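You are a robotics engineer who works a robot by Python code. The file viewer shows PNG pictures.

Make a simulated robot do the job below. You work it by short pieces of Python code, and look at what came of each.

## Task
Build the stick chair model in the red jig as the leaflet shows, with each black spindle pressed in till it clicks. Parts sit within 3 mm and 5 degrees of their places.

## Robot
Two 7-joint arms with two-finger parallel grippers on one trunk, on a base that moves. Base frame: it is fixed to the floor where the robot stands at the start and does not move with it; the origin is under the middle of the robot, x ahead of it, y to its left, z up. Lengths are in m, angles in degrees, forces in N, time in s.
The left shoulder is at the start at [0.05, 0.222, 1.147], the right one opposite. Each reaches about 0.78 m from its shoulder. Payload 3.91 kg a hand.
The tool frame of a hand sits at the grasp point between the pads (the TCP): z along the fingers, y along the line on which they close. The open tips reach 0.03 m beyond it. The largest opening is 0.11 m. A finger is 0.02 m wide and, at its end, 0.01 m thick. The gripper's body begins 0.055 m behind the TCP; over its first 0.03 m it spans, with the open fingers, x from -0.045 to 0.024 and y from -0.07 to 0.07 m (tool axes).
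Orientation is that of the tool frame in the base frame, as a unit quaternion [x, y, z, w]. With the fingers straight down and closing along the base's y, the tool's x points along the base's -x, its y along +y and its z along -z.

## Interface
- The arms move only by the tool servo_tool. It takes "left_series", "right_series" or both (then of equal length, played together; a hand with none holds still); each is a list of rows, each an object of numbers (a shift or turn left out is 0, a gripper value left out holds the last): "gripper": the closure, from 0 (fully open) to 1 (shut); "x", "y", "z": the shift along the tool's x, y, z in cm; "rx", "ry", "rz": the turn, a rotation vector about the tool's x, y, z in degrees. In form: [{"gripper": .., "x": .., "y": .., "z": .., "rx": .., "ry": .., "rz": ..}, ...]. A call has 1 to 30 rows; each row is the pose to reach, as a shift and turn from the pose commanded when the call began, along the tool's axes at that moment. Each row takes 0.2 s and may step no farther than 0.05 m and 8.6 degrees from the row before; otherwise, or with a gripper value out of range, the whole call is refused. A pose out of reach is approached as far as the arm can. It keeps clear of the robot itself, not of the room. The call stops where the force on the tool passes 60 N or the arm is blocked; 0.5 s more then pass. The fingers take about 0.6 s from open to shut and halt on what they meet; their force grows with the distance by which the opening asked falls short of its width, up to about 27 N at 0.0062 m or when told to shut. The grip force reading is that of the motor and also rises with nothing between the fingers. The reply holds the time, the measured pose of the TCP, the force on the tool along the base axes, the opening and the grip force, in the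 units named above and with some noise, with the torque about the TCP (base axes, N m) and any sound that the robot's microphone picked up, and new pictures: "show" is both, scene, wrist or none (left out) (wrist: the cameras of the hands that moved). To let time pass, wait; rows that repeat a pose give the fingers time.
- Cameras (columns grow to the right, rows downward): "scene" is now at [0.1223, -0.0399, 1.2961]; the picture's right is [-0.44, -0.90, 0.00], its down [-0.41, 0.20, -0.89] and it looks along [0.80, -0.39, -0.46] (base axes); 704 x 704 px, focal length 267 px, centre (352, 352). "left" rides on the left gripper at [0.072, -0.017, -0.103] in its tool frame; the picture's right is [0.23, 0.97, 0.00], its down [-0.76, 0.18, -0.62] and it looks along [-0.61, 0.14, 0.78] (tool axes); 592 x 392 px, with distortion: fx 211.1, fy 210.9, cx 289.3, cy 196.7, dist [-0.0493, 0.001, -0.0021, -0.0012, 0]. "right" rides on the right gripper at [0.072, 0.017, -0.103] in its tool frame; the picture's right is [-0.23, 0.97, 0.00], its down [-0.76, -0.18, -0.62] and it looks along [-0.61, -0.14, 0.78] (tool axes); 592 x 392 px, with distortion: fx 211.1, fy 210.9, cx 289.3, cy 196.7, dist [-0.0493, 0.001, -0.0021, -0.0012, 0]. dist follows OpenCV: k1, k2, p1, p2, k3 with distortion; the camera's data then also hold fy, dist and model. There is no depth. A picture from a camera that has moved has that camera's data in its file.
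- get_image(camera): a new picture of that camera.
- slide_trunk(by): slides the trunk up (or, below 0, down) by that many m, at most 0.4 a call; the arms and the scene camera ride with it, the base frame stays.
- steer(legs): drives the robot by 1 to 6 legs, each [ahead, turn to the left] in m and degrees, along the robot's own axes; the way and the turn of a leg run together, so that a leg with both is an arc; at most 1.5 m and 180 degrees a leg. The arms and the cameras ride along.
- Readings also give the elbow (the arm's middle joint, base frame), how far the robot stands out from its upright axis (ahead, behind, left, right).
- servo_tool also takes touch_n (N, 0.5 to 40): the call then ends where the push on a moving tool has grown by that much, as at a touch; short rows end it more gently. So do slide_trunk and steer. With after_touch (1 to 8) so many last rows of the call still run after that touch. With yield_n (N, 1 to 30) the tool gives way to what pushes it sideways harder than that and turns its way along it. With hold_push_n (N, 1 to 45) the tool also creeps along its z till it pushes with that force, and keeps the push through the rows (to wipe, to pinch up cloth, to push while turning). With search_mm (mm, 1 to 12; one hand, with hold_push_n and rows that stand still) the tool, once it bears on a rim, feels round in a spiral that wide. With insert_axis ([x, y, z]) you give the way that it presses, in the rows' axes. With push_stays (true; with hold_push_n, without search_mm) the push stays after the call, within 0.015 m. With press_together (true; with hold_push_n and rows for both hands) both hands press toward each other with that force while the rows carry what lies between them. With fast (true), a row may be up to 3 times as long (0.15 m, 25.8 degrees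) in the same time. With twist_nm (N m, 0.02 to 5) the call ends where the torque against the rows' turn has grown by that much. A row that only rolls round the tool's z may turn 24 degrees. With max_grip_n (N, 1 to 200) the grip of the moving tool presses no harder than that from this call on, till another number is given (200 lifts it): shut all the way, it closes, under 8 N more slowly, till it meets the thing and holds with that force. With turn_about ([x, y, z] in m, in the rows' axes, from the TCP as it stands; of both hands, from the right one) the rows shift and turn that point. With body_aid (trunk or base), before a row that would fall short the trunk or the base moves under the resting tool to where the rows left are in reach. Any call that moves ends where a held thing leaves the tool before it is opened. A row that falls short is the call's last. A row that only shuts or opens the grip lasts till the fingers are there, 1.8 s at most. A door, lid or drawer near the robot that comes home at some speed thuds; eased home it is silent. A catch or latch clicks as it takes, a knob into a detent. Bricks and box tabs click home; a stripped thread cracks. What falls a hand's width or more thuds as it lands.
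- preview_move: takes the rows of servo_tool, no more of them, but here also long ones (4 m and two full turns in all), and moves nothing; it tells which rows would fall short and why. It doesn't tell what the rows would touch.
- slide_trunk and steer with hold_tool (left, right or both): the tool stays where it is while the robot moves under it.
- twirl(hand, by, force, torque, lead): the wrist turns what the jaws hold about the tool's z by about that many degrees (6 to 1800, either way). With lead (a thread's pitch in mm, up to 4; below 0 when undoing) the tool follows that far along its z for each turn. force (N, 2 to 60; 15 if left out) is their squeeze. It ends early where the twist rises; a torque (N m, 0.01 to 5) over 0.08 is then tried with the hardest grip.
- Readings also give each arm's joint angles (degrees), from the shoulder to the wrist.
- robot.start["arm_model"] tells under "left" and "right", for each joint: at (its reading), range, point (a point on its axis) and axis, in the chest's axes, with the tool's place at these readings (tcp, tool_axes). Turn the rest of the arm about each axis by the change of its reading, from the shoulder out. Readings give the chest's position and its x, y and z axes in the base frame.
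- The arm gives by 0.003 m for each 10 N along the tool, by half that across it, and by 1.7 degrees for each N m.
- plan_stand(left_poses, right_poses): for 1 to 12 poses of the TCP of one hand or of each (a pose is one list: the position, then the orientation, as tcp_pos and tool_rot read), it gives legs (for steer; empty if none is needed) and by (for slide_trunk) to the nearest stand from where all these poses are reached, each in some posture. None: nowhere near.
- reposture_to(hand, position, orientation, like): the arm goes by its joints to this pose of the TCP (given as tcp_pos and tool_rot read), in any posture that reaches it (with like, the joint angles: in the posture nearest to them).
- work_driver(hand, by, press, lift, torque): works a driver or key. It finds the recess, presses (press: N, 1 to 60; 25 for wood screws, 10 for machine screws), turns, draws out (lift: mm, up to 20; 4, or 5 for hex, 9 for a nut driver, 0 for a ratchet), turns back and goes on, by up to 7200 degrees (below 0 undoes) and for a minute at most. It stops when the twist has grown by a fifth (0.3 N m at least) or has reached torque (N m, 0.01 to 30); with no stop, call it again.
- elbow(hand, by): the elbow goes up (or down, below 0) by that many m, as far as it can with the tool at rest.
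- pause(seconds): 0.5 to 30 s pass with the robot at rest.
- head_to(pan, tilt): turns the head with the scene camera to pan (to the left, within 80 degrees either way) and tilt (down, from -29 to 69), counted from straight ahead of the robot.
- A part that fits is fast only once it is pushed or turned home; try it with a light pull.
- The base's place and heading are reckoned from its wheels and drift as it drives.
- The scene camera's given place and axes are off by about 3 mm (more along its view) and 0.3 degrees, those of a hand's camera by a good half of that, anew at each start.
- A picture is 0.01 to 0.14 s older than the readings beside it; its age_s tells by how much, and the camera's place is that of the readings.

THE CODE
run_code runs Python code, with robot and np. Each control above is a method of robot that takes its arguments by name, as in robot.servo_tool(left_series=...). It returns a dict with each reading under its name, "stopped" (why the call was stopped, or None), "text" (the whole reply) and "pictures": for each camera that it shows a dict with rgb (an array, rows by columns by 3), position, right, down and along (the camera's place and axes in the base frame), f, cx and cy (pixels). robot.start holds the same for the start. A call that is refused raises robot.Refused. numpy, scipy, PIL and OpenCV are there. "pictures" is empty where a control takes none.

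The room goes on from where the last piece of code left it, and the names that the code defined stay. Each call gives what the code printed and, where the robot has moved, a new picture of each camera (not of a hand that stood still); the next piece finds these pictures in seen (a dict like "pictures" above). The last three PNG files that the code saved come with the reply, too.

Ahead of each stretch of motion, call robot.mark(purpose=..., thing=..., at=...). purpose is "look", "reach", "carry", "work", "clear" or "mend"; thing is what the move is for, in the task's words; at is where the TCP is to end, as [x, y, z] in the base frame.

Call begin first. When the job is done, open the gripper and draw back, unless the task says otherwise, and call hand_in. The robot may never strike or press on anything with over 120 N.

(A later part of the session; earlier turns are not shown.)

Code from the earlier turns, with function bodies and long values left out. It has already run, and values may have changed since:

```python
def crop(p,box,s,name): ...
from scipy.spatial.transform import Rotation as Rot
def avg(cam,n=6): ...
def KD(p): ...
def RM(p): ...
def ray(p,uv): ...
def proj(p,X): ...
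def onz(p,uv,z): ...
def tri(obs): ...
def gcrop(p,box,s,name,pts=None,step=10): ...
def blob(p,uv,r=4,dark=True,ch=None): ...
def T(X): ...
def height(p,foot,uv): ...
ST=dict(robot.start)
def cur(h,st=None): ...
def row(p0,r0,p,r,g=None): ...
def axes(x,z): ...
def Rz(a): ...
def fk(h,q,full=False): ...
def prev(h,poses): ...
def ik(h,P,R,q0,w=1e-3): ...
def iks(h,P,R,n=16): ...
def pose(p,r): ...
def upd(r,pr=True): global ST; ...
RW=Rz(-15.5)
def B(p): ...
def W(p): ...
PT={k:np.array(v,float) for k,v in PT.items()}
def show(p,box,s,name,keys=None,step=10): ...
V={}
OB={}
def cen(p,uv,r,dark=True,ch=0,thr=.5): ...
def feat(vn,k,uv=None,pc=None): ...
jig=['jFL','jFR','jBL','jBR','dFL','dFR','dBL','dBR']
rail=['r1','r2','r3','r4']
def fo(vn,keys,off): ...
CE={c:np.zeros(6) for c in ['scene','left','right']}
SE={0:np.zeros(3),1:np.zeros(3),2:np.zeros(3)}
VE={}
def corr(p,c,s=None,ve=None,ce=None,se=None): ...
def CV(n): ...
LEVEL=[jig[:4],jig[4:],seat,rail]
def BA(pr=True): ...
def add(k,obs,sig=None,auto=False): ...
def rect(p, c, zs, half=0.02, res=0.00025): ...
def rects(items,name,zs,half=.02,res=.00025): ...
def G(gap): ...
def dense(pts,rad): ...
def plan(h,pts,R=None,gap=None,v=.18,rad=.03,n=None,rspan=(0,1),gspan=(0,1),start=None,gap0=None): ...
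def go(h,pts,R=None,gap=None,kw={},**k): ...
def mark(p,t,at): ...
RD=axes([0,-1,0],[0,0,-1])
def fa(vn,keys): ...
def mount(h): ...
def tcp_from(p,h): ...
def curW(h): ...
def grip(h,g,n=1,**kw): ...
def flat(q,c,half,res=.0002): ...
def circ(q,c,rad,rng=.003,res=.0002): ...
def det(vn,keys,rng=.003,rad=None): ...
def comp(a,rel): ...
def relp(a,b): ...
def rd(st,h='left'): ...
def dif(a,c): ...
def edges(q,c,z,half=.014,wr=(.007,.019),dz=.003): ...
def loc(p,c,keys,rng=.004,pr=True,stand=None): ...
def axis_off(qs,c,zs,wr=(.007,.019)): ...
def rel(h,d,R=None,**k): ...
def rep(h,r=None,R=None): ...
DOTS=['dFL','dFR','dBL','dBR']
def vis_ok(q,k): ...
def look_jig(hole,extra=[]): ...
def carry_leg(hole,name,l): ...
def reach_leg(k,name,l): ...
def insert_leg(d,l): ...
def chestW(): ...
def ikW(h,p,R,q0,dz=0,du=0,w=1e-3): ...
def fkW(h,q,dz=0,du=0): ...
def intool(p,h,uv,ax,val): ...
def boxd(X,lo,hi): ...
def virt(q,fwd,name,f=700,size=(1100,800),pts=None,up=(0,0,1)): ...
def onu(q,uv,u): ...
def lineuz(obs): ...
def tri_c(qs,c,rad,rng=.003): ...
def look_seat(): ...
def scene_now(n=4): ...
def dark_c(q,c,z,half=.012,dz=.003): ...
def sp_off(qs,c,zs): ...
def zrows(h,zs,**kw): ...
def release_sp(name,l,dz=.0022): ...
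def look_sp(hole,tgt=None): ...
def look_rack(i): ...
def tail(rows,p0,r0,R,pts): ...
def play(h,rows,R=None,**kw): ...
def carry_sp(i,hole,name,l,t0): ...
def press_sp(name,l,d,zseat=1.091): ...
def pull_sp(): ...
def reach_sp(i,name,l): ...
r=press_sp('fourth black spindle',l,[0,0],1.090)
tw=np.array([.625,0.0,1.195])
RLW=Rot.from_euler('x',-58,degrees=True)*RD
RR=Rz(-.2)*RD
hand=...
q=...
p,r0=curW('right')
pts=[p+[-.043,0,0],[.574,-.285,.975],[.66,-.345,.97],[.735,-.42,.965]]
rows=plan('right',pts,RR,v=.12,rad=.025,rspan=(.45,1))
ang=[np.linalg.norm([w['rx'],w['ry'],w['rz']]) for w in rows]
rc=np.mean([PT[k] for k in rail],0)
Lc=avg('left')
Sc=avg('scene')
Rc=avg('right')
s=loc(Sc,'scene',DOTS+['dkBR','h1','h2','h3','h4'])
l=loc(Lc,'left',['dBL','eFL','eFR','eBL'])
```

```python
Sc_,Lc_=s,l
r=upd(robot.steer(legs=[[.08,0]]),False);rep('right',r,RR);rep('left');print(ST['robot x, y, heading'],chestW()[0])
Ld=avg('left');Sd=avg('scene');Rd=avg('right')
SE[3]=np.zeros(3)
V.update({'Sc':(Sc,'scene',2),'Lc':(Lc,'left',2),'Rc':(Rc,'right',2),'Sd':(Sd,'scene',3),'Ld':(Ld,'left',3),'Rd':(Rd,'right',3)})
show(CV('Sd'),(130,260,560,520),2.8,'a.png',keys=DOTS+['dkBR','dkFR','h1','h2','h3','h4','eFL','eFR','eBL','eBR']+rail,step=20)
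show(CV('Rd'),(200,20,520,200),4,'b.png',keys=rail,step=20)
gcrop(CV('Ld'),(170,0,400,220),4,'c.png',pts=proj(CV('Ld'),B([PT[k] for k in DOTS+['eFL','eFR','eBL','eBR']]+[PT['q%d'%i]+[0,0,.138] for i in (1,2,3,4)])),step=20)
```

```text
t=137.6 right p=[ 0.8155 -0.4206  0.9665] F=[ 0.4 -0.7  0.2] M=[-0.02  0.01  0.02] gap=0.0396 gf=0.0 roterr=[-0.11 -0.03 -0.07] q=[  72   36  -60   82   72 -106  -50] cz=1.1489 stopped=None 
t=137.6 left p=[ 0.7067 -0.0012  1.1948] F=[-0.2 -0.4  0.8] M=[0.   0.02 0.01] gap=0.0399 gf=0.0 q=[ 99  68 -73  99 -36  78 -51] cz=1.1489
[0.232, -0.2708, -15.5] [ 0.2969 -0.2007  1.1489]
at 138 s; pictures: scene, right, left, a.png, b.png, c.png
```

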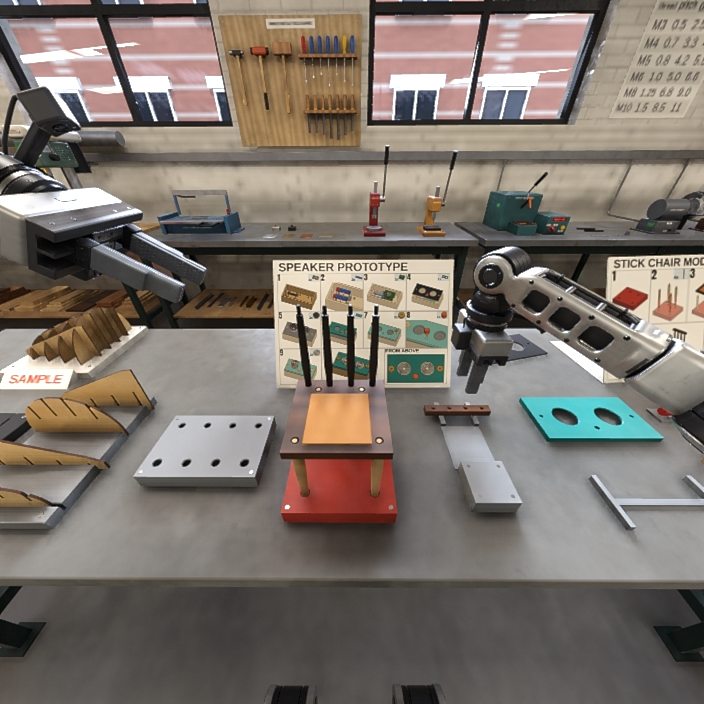

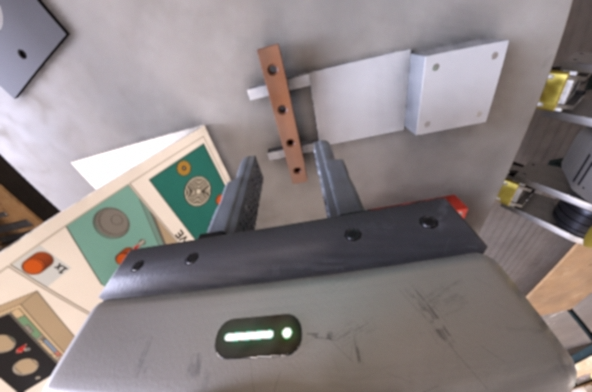

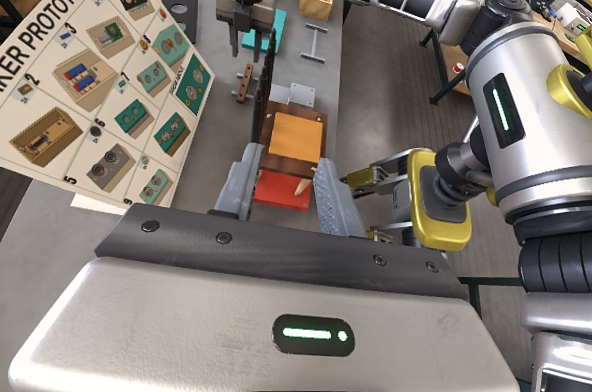

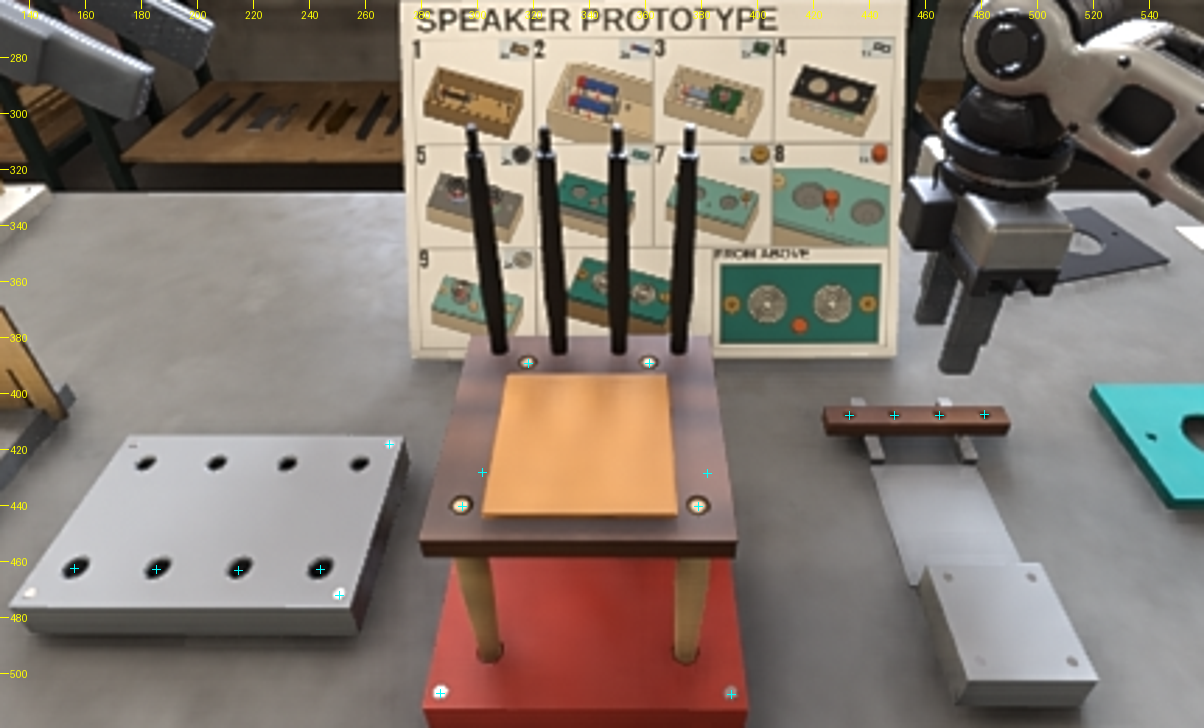

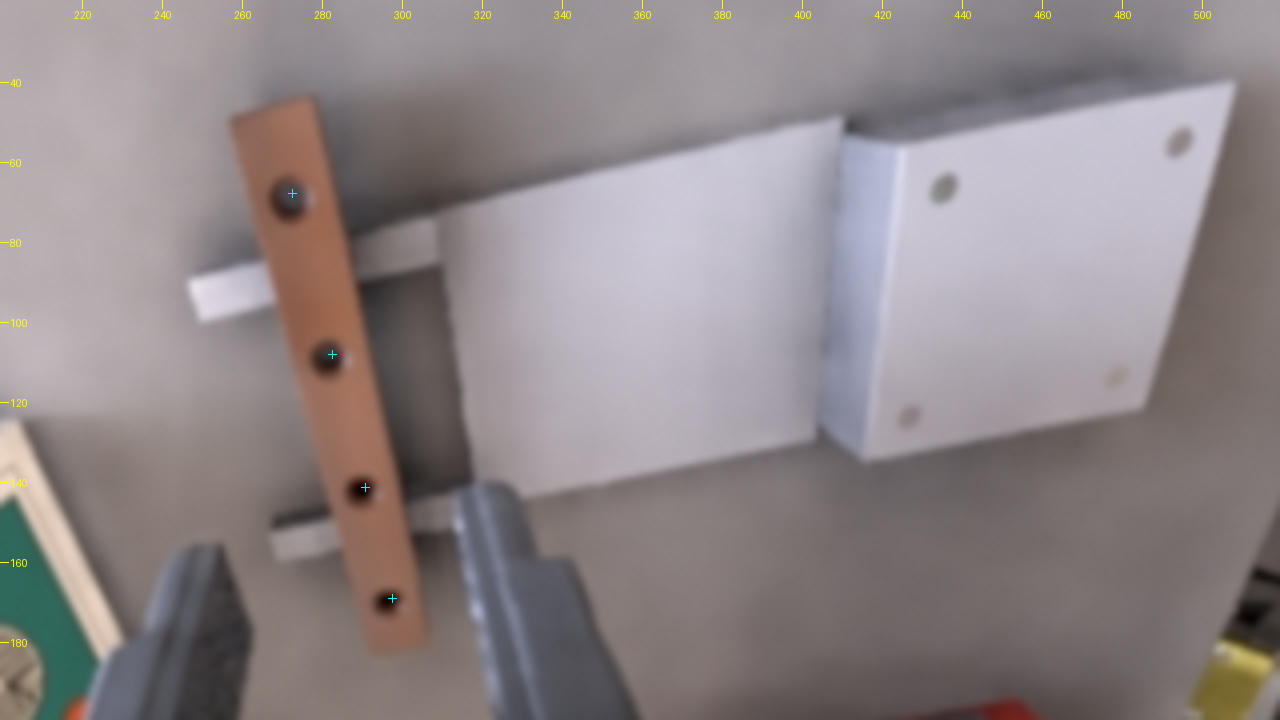

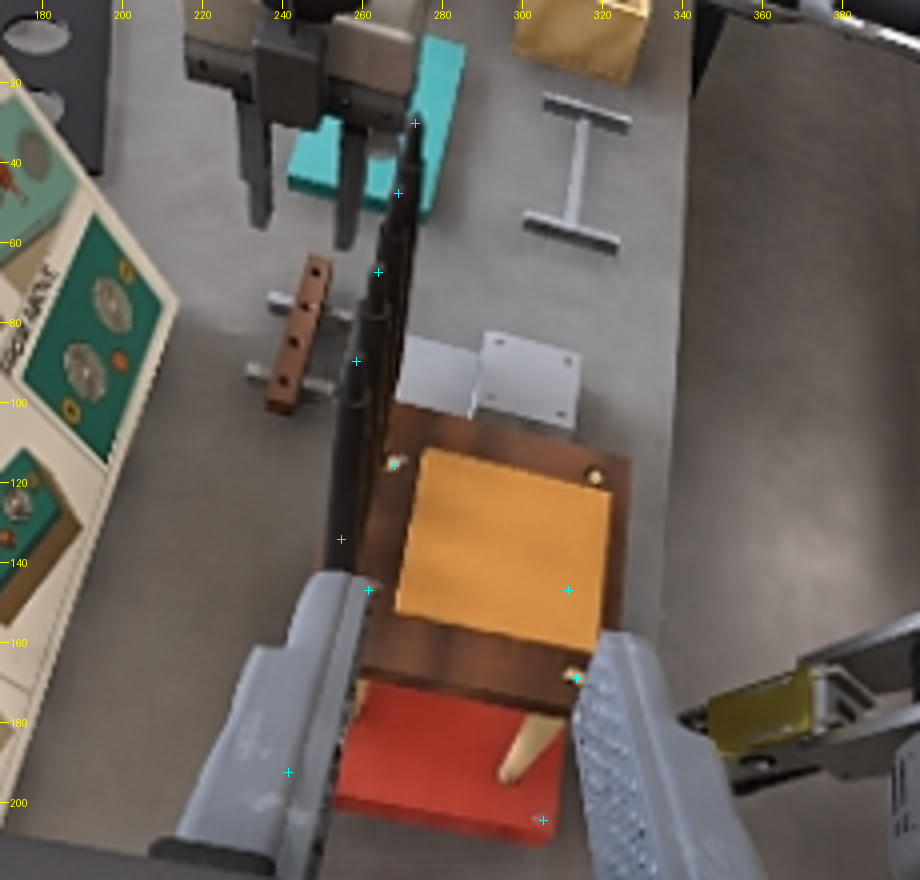

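```python
E4=['eFL','eFR','eBL','eBR']
for v in ('Sc','Sd'):det(v,['dFL','dFR','dkBR','dkFR','h1','h2','h3','h4']+E4+(rail if v=='Sd' else []))
det('Lc',['dBL','eFL','eFR','eBL']);det('Ld',['eFL','eFR','eBR']+rail);det('Rc',rail[1:]);det('Rd',rail)
for k,uv in zip(['dp1','dp2','dp3'],[(435.3,66.3),(494.3,55),(426.7,123.5)]):
    PT[k]=W(onz(CV('Rd'),uv,.8693))
    for v in ['Rd','Rc','Sd','Ld']:
        X,sc,lo=circ(CV(v),PT[k],.003)
        if X is not None and lo>1:OB[v,k]=proj(CV(v),B(X))[0]
LEVEL+= [E4,['dp1','dp2','dp3']]
BA(False);print(CE,SE[3],[np.round(VE[v],2) for v in ['Sd','Ld','Rd','Lc']])
for k in rail+E4+jig[:4]+['dp1']:print(k,PT[k])
sd,ld,lc,sc_=CV('Sd'),CV('Ld'),CV('Lc'),CV('Sc')
ST_={}
for i in (1,2,3,4):
    c=PT['q%d'%i];E=[dark_c(q,c,z,dz=.002) for q in (sd,sc_,lc) for z in (1.129,)]
    d=np.linalg.lstsq(np.array([e[2] for e in E]),np.array([e[0] for e in E]),rcond=None)[0];ST_[i]=c[:2]+d;print(i,ST_[i],[np.round(np.array(e[:2])*1e3,1) for e in E])
rects([(lc,ST_[i]) for i in (1,2,3,4)]+[(ld,ST_[i]) for i in (1,4)]+[(sd,ST_[i]) for i in (1,2,3,4)],'a.png',(1.1,1.15),half=.006,res=.0001)
def tcpv(v): return tcp_from(corr(V[v][0],V[v][1],V[v][2],VE[v],np.zeros(6)),V[v][1])
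rc=np.mean([PT[k] for k in rail],0);t=np.r_[rc[:2],.8775];print(tcpv('Rd')[0],t)
go('right',[t+[0,0,.04],t],RR,gap=.034,v=.08,start=tcpv('Rd'))
rq=loc(avg('right',4),'right',['r3','r4','dp1','dp3'],stand=3);print('grip off',(rq['tcp'][0]-t)*1e3)
show(rq,(190,30,400,230),5,'b.png',keys=rail)
```

```text
{'scene': array([-2.0471,  1.0597,  0.1218, -0.0239,  0.0554,  0.2909]), 'left': array([ 0.5854, -0.5736, -2.3284,  0.0748, -0.0324,  0.0875]), 'right': array([ 2.0237,  0.1044, -0.4259,  0.076 ,  0.0077,  0.1506])} [-1.9699 -0.2907  0.0818] [array([ 0.33, -0.12, -0.15, -0.  , -0.07, -0.01]), array([-0.17,  0.18, -0.06,  0.03,  0.03,  0.03]), array([-0.16, -0.06, -0.32, -0.02,  0.02, -0.02]), array([ 0.4 ,  0.21,  0.1 ,  0.  , -0.07, -0.01])]
r1 [ 0.815  -0.3701  0.8661]
r2 [ 0.8149 -0.4039  0.8661]
r3 [ 0.8148 -0.4377  0.8661]
r4 [ 0.8144 -0.4715  0.8661]
eFL [ 0.6376 -0.1265  0.9984]
eFR [ 0.6367 -0.2338  0.9984]
eBL [ 0.732  -0.1472  0.9984]
eBR [ 0.7311 -0.2148  0.9984]
jFL [ 0.6382 -0.126   0.8696]
jFR [ 0.637  -0.2336  0.8697]
jBL [ 0.7323 -0.1472  0.8697]
jBR [ 0.7316 -0.2147  0.8697]
dp1 [ 0.6795 -0.4445  0.8707]
1 [ 0.7416 -0.1307] [array([-0.6,  4.7]), array([-0.5,  5. ]), array([1.8, 5.7])]
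2 [ 0.7413 -0.1645] [array([-0.6,  5.4]), array([-0.5,  3.7]), array([1.9, 5.6])]
3 [ 0.7408 -0.1983] [array([-0.5,  5.6]), array([-0.4,  5. ]), array([2.1, 5.4])]
4 [ 0.7401 -0.2317] [array([-0.4,  5.4]), array([-0.9,  4. ]), array([2.3, 5.4])]
[ 0.8139 -0.4207  0.9661] [ 0.8148 -0.4208  0.8775]
t=139.4 right p=[ 0.8154 -0.4225  0.877 ] F=[-1.2  0.3  0. ] M=[0.   0.03 0.03] gap=0.0336 gf=0.0 roterr=[-0.26  0.18 -0.07] q=[ 64  36 -65  79  68 -96 -52] cz=1.1489 stopped=None 
 loc right ['r3', 'r4', 'dp1'] max res 0.84 [0.98 0.39 0.81 0.02 0.01 0.08] [ 0.8146 -0.4217  0.8778]
grip off [-0.2057 -0.901   0.3402]
at 139 s; pictures: scene, right, a.png, b.png
```

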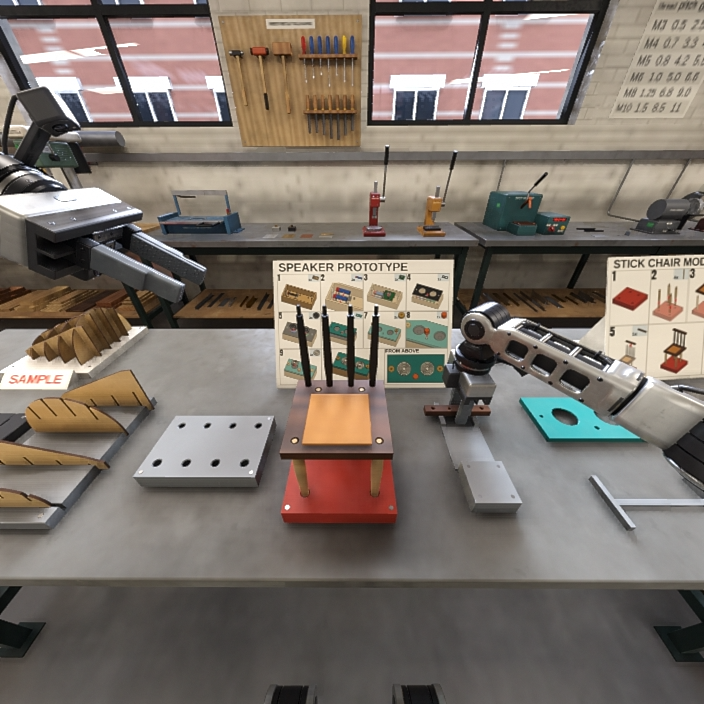

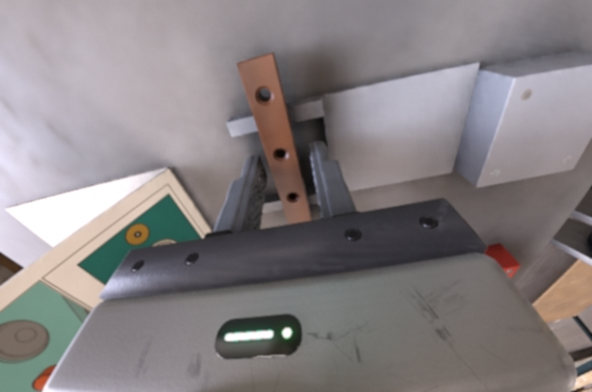

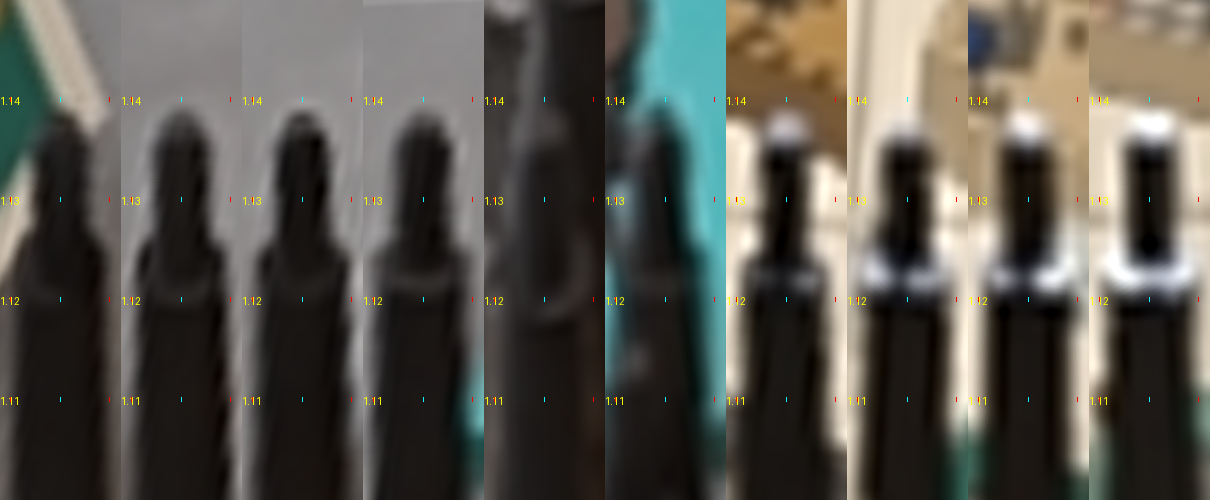

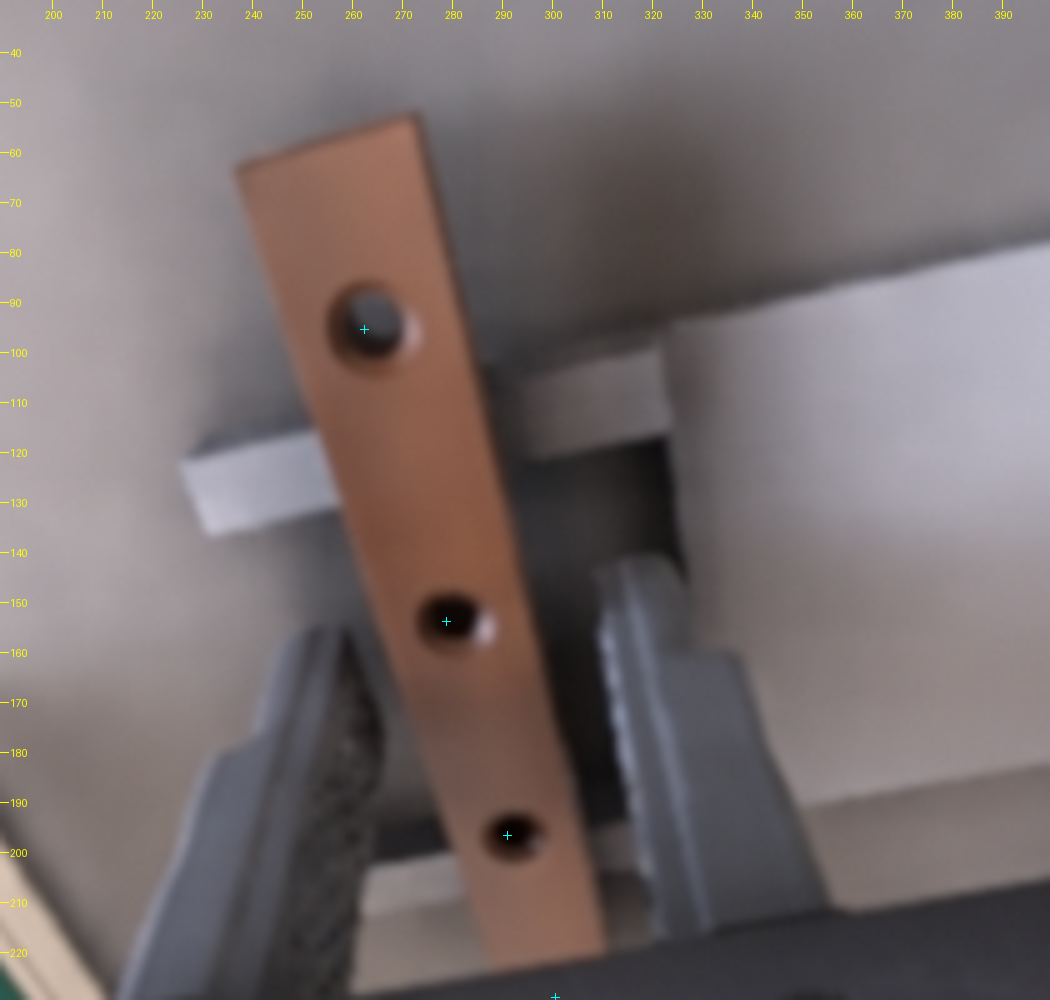

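```python
grip('right',1,2)
rq=loc(avg('right',4),'right',['r2','r3','r4','dp1','dp3'],stand=3);RQ0=rq
p,r0=rq['tcp'];cS=np.mean([ST_[i] for i in ST_],0)
RP=Rz(-.7)*RD
t=np.r_[cS+[0,p[1]-rc[1]],p[2]+.2711];print(t);tR=t
mark('carry','top rail',t)
rows=plan('right',[p+[0,0,.1],[.765,-.395,1.2],t+[0,0,.05],t+[0,0,.032]],RP,v=.14,rad=.05,start=rq['tcp'])
play('right',tail(rows,p,r0,RP,[t+[0,0,z] for z in (.029,.0265,.024,.022)]),RP)
Se=avg('scene',6);Le=avg('left',6);Re=avg('right',6)
s=loc(Se,'scene',['dFL','dFR','dkBR','dkFR','h1','h2','h3','h4']+E4,stand=3)
l=loc(Le,'left',['eFL','eFR','eBR','dp1','dp2','dp3'],stand=3)
rq=loc(Re,'right',['dBR','dFR','eFR','eFL'],stand=3)
TP=np.array([np.r_[ST_[i],1.137] for i in ST_])
gcrop(s,(270,240,410,340),8,'a.png',pts=proj(s,B(np.r_[TP,TP+[0,0,.022]])))
gcrop(l,(200,0,340,130),7,'b.png',pts=proj(l,B(np.r_[TP,TP+[0,0,.022]])))
gcrop(rq,(190,30,400,230),5,'c.png',pts=proj(rq,B(np.r_[TP[3:],TP+[0,0,.022]])))
```

```text
t=140.1 right p=[ 0.8167 -0.4229  0.8769] F=[-0.8  0.2 -0.3] M=[ 0.    0.   -0.01] gap=0.0172 gf=27.0 q=[ 65  36 -65  79  68 -96 -52] cz=1.1489 Fmean=[ 0.2 -0.2 -0.2] stopped=None 
 loc right ['r2', 'r3', 'r4', 'dp1'] max res 0.97 [0.22 1.12 1.26 0.03 0.15 0.01] [ 0.8149 -0.4218  0.8781]
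[ 0.741  -0.1823  1.1492]
t=145.5 right p=[ 0.7411 -0.1842  1.171 ] F=[0.2 0.1 0.2] M=[-0.02  0.03 -0.03] gap=0.0172 gf=26.9 roterr=[ 0.29  0.06 -0.04] q=[ 120    5  -93   68  118 -100  -25] cz=1.1494 stopped=None 
 loc scene ['dFL', 'dFR', 'dkBR', 'dkFR', 'h1', 'h2', 'h3', 'h4', 'eFL', 'eFR', 'eBL', 'eBR'] max res 0.22 [ 0.51 -0.21 -0.15  0.   -0.03 -0.01] 
 loc left ['eFL', 'eFR', 'eBR', 'dp1'] max res 0.21 [-0.14 -0.08 -0.08  0.06 -0.01  0.03] [ 0.7045 -0.0012  1.195 ]
 loc right ['dBR', 'eFR', 'eFL'] max res 0.20 [ 0.82  0.06 -0.39 -0.04 -0.09 -0.03] [ 0.7402 -0.184   1.1706]
at 146 s; pictures: scene, right, a.png, b.png, c.png
```

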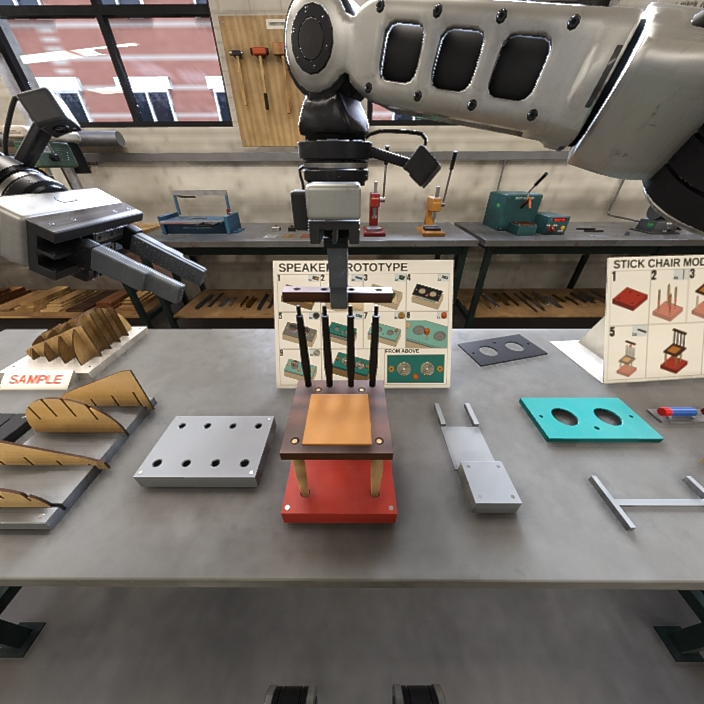

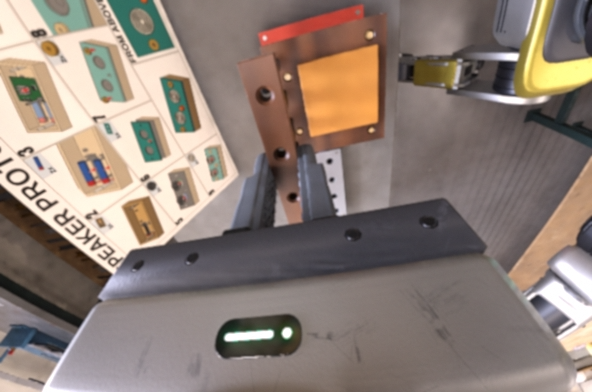

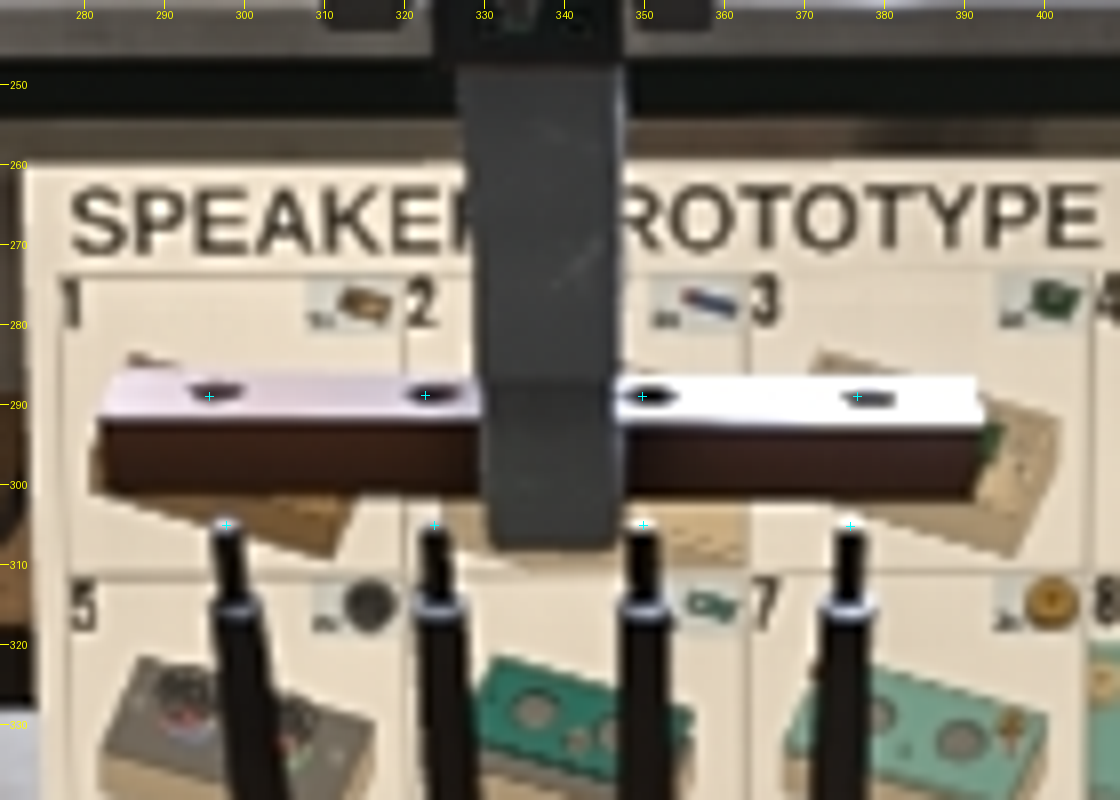

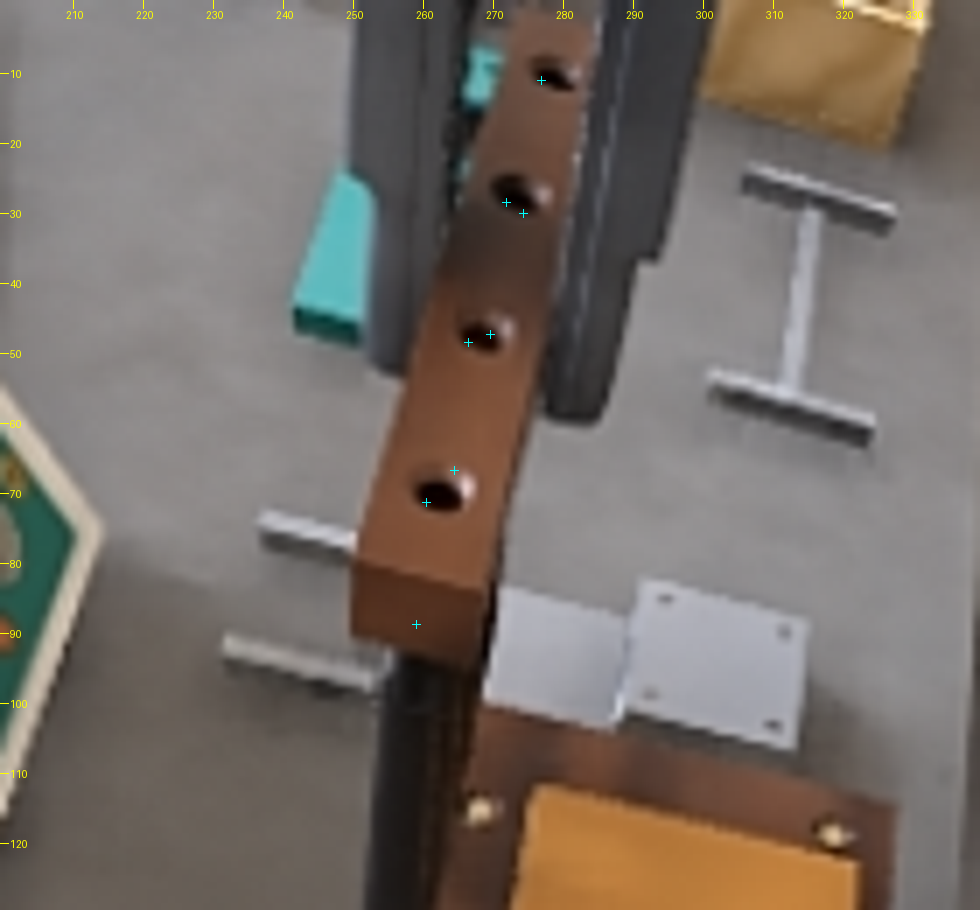

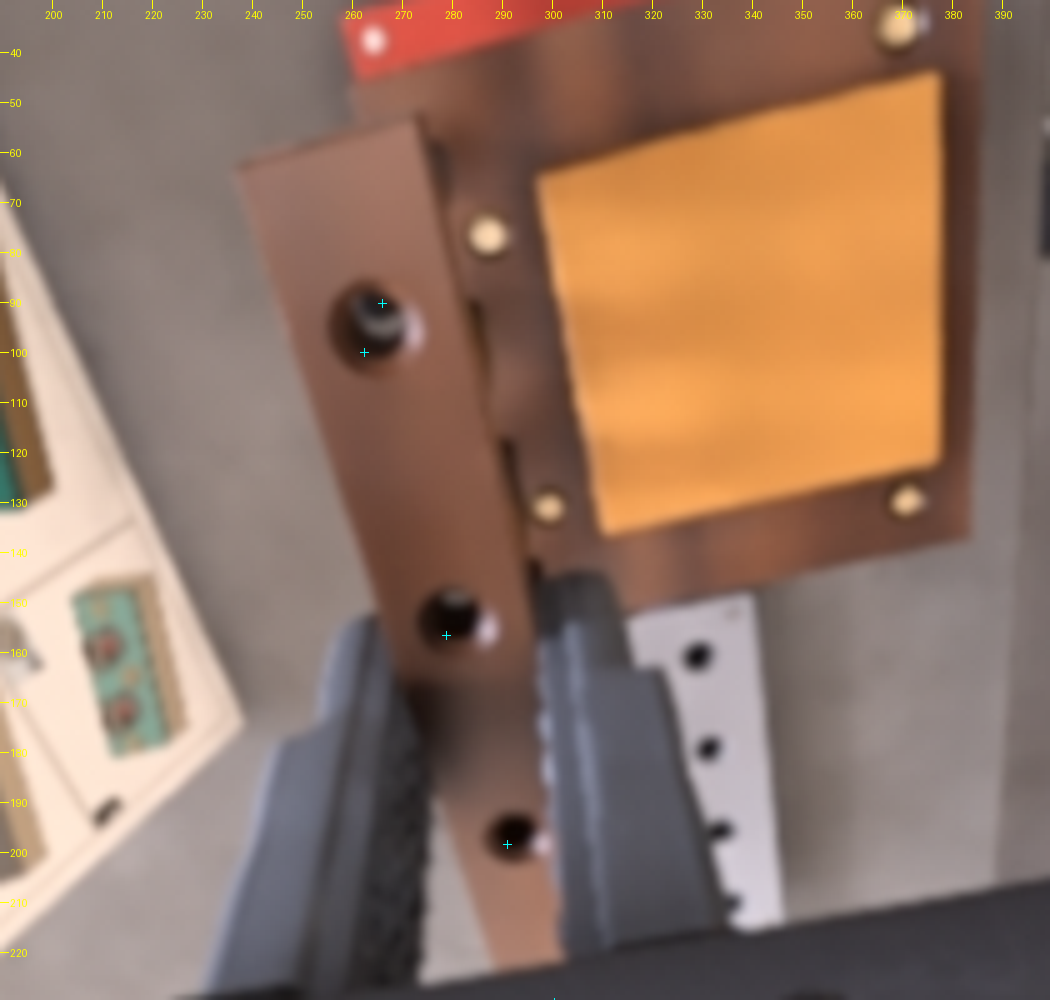

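```python
def rail_off(s,l,rq,z):
    for i in (1,2,3,4):
        c=np.r_[ST_[i],z];o=[]
        for q in (s,l,rq):
            X=circ(q,c,.0044,.004)[0] if not(q is rq and i==1) else None
            o.append(None if X is None else np.round((X-c)[:2]*1e3,1))
        try:X,e=tri_c([s,l]+([rq] if i>1 else []),c,.0044,.004);print(i,o,'tri',np.round((X-c)*1e3,1))
        except Exception as ex:print(i,o)
rail_off(s,l,rq,1.159)
print('left cam, rail end',(W(onz(l,(249.8,79.5),1.159))+W(onz(l,(268.8,83.8),1.159)))/2)
for z in (1.129,1.131):print('Ld top4',np.array(dark_c(ld,ST_[4],z,dz=.001)[:2])*1e3)
print([np.array(dark_c(ld,ST_[1],z,dz=.002)[:2])*1e3 for z in (1.08,1.1)])
```

```text
1 [array([ 2. , -0.8]), array([-1.7, -3.6]), None] tri [-1.9 -1.7  1.6]
2 [array([ 0.5, -1.2]), array([-2.4, -3.3]), array([-0.6, -1. ])] tri [-1.7 -1.7  1. ]
3 [array([-0.2, -1.5]), array([-2. , -3.5]), array([-0.7, -1.9])] tri [-1.5 -1.9  0.7]
4 [array([-0.9, -1.8]), array([-2.1, -3.4]), array([-0.8, -2.1])] tri [-1.5 -2.   0.5]
left cam, rail end [ 0.7402 -0.1172  1.159 ]
Ld top4 [-0.4318  5.3485]
Ld top4 [-0.4027  4.9433]
[array([-0.0554,  8.5774]), array([-0.0664,  7.6444])]
at 146 s; pictures: none, as the robot has not moved
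```

```python
p,rr=curW('right')
r=rel('right',[.0009,.0012,-.0045],Rot.from_rotvec([-.45,0,0],degrees=True)*rr,n=3)
def look_rail():
    Se=avg('scene',5);Le=avg('left',5);Re=avg('right',5)
    s=loc(Se,'scene',['dFL','dFR','dkBR','dkFR','h1','h2','h3','h4'],stand=3)
    l=loc(Le,'left',['eFL','eFR','eBR','dp1','dp2','dp3'],stand=3)
    rq=loc(Re,'right',['dBR','dFR']+E4,stand=3)
    z=rq['tcp'][0][2]-.0107;print('rail top z',z)
    gcrop(s,(270,240,410,340),8,'a.png',pts=proj(s,B(TP+[0,0,z-1.137])))
    gcrop(l,(200,0,340,130),7,'b.png',pts=proj(l,B(TP+[0,0,z-1.137])))
    gcrop(rq,(190,30,400,230),5,'c.png',pts=proj(rq,B(TP+[0,0,z-1.137])))
    rail_off(s,l,rq,z);return s,l,rq
s,l,rq=look_rail()
```

```text
t=146.5 right p=[ 0.7426 -0.1822  1.1672] F=[-0.5 -0.1  0.1] M=[ 0.02 -0.01  0.02] gap=0.0172 gf=27.3 roterr=[ 0.01 -0.52 -0.  ] q=[ 120    5  -94   68  118 -100  -24] cz=1.1494 stopped=None 
 loc scene ['dFL', 'dFR', 'dkBR', 'dkFR', 'h1', 'h2', 'h3', 'h4'] max res 0.21 [ 0.43  0.02 -0.03 -0.02 -0.04  0.  ] 
 loc left ['eFL', 'eFR', 'eBR', 'dp1'] max res 0.21 [-0.12 -0.06 -0.11  0.06 -0.01  0.02] [ 0.7046 -0.0013  1.195 ]
 loc right ['dBR', 'eFL', 'eFR', 'eBL', 'eBR'] max res 0.57 [ 0.13 -0.01 -0.39 -0.06 -0.07 -0.03] [ 0.7411 -0.1823  1.1668]
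rail top z 1.1560587289700033
1 [array([1.1, 0.7]), array([-0.3, -0.5]), None] tri [-0.4  0.4  0.7]
2 [array([0.6, 0.5]), array([-1. , -0.4]), array([ 0.1, -0.1])] tri [-0.4  0.1  0.3]
3 [array([0.2, 0.2]), array([ 0.4, -0.2]), array([ 0.2, -0.3])] tri [ 0.3 -0.1 -0. ]
4 [array([0.4, 0.3]), array([-0.4, -1.5]), array([ 0.1, -0.6])] tri [-0.2 -0.2  0.4]
at 147 s; pictures: scene, right, a.png, b.png, c.png
```

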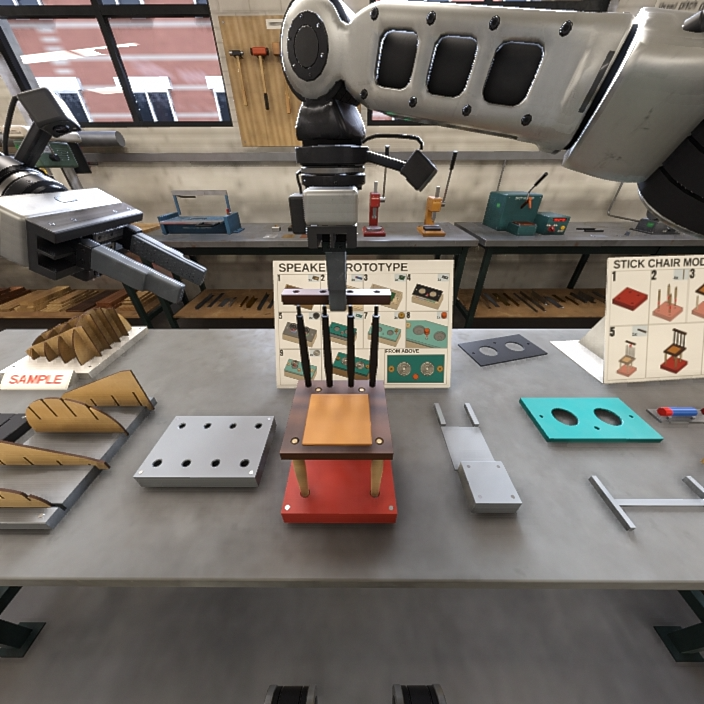

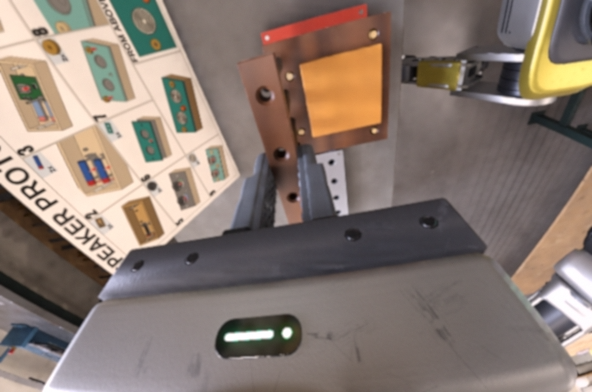

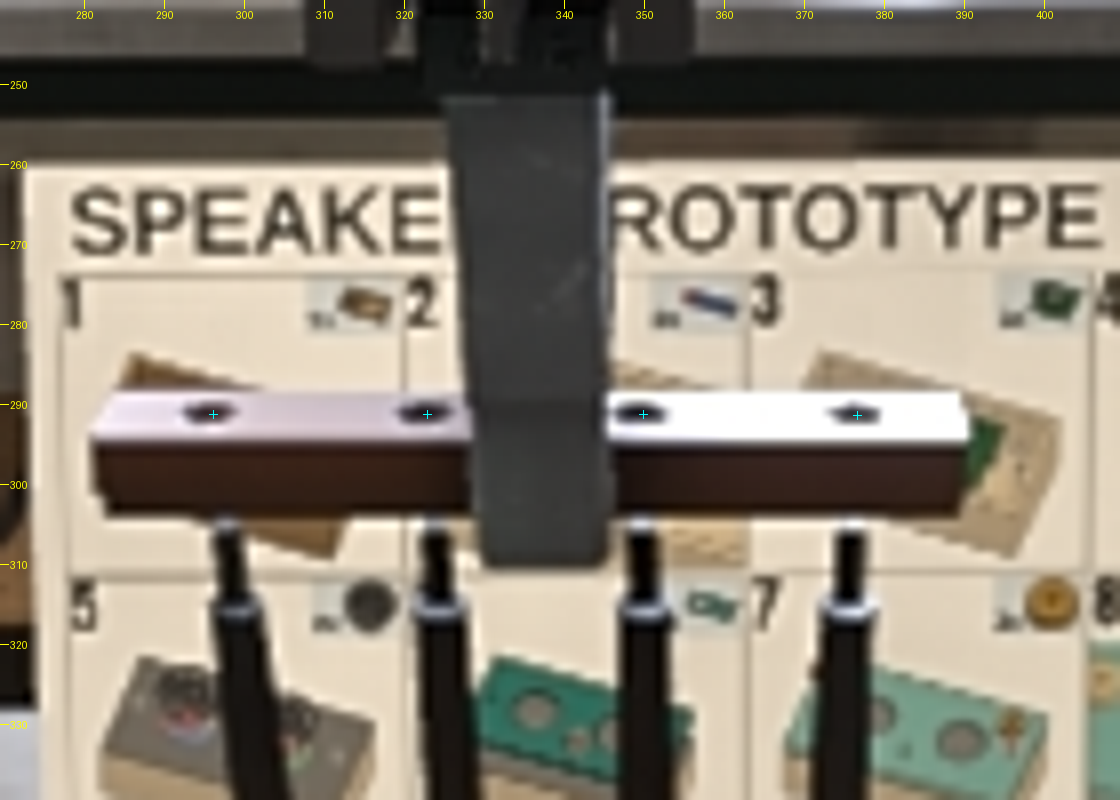

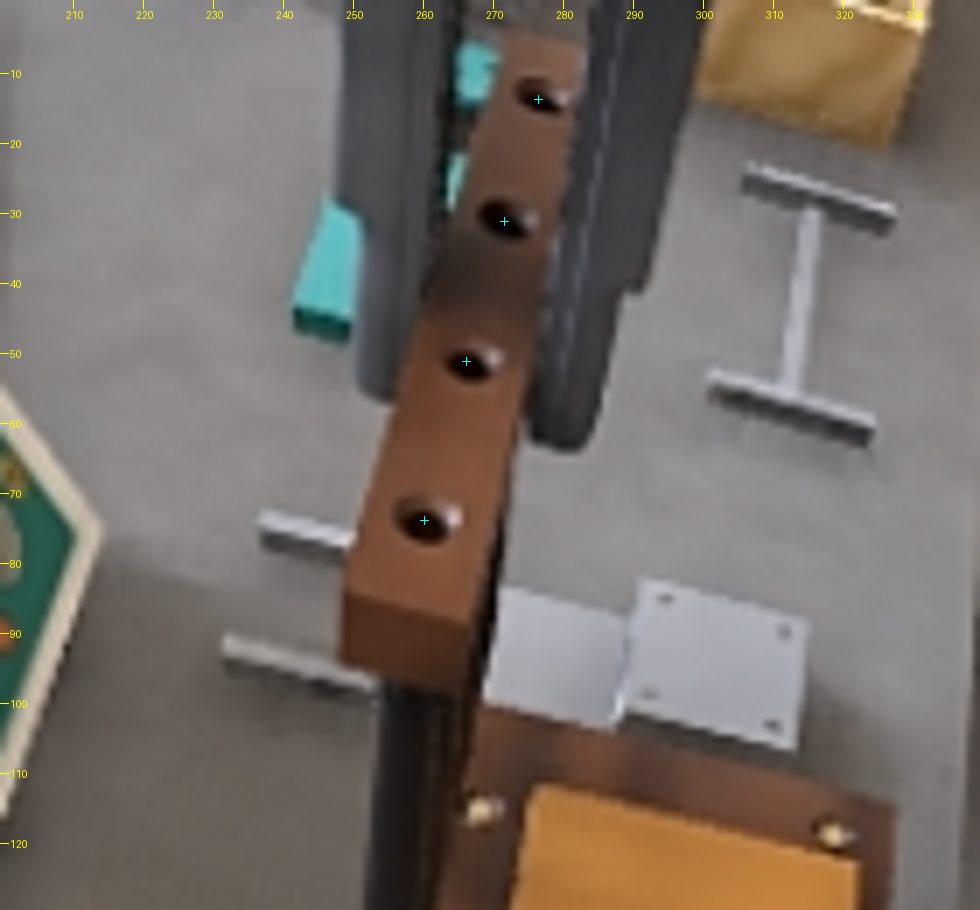

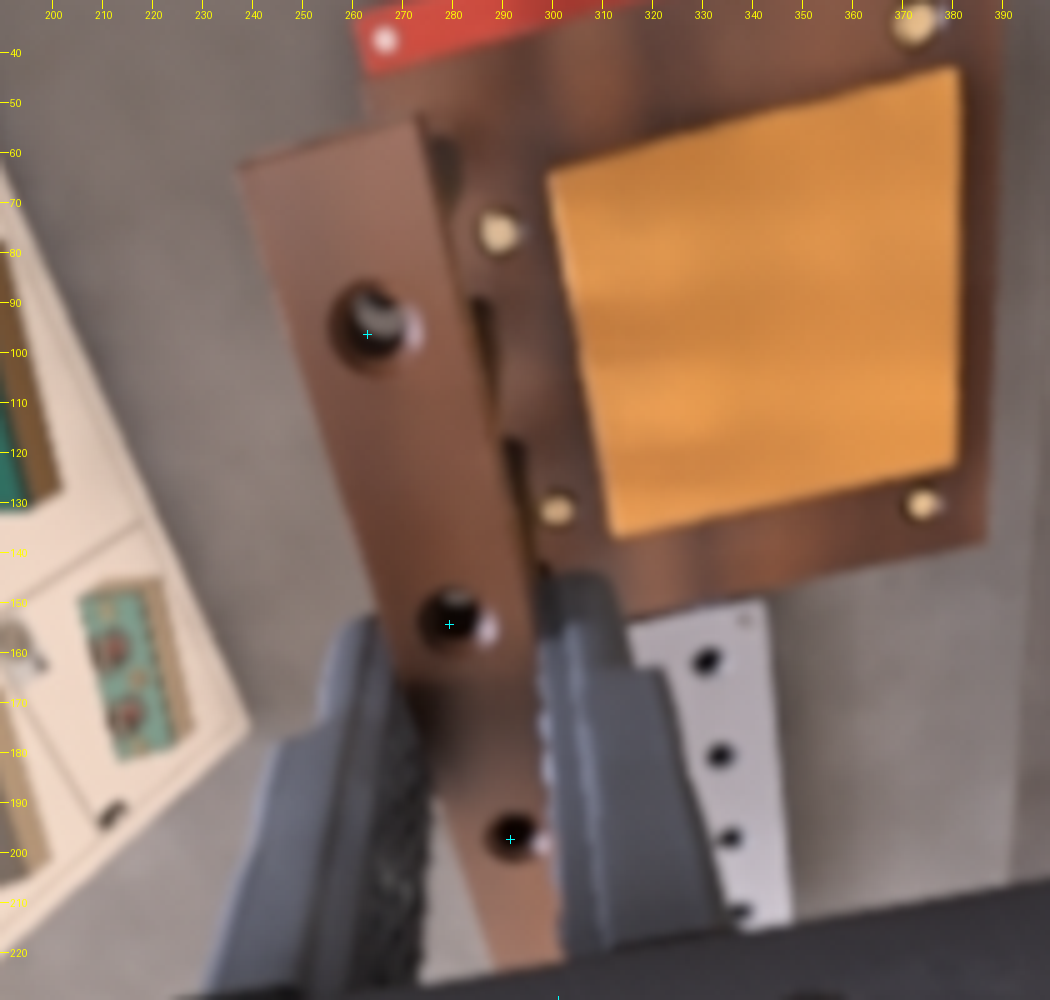

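```python
r=rel('right',[0,0,-.022],n=10,kw=dict(touch_n=8))
s,l,rq=look_rail()
```

```text
t=148.7 right p=[ 0.7423 -0.1818  1.148 ] F=[0.3 0.3 6.5] M=[-0.09 -0.01  0.02] gap=0.0172 gf=26.8 q=[119   6 -95  72 118 -97 -23] cz=1.1488 stopped=None 
 loc scene ['dFL', 'dFR', 'dkBR', 'dkFR', 'h1', 'h2', 'h3', 'h4'] max res 0.24 [ 0.39 -0.03  0.   -0.01 -0.04 -0.02] 
 loc left ['eFL', 'eFR', 'eBR', 'dp1'] max res 0.50 [ 0.79 -0.8  -0.21  0.03 -0.04  0.02] [ 0.7054 -0.0018  1.1951]
 loc right ['dBR', 'eFL', 'eFR', 'eBL', 'eBR'] max res 0.71 [ 0.94 -0.76 -0.62 -0.01 -0.02  0.09] [ 0.7415 -0.1823  1.1474]
rail top z 1.1366918131206336
1 [array([-0.4,  0.6]), array([-0.2, -1.1]), None] tri [-0.5  0.2  0.5]
2 [array([-0.6,  0.5]), array([-0.6, -0.8]), array([ 0.4, -0.3])] tri [-0.2 -0.   0.1]
3 [array([-0.8,  0.2]), array([ 0.4, -1.2]), array([ 0.6, -0.4])] tri [ 0.3 -0.3 -0. ]
4 [array([-0.6, -0. ]), array([ 0.7, -0.9]), array([ 0.7, -0.4])] tri [ 0.6 -0.4 -0.2]
at 149 s; pictures: scene, right, a.png, b.png, c.png
```

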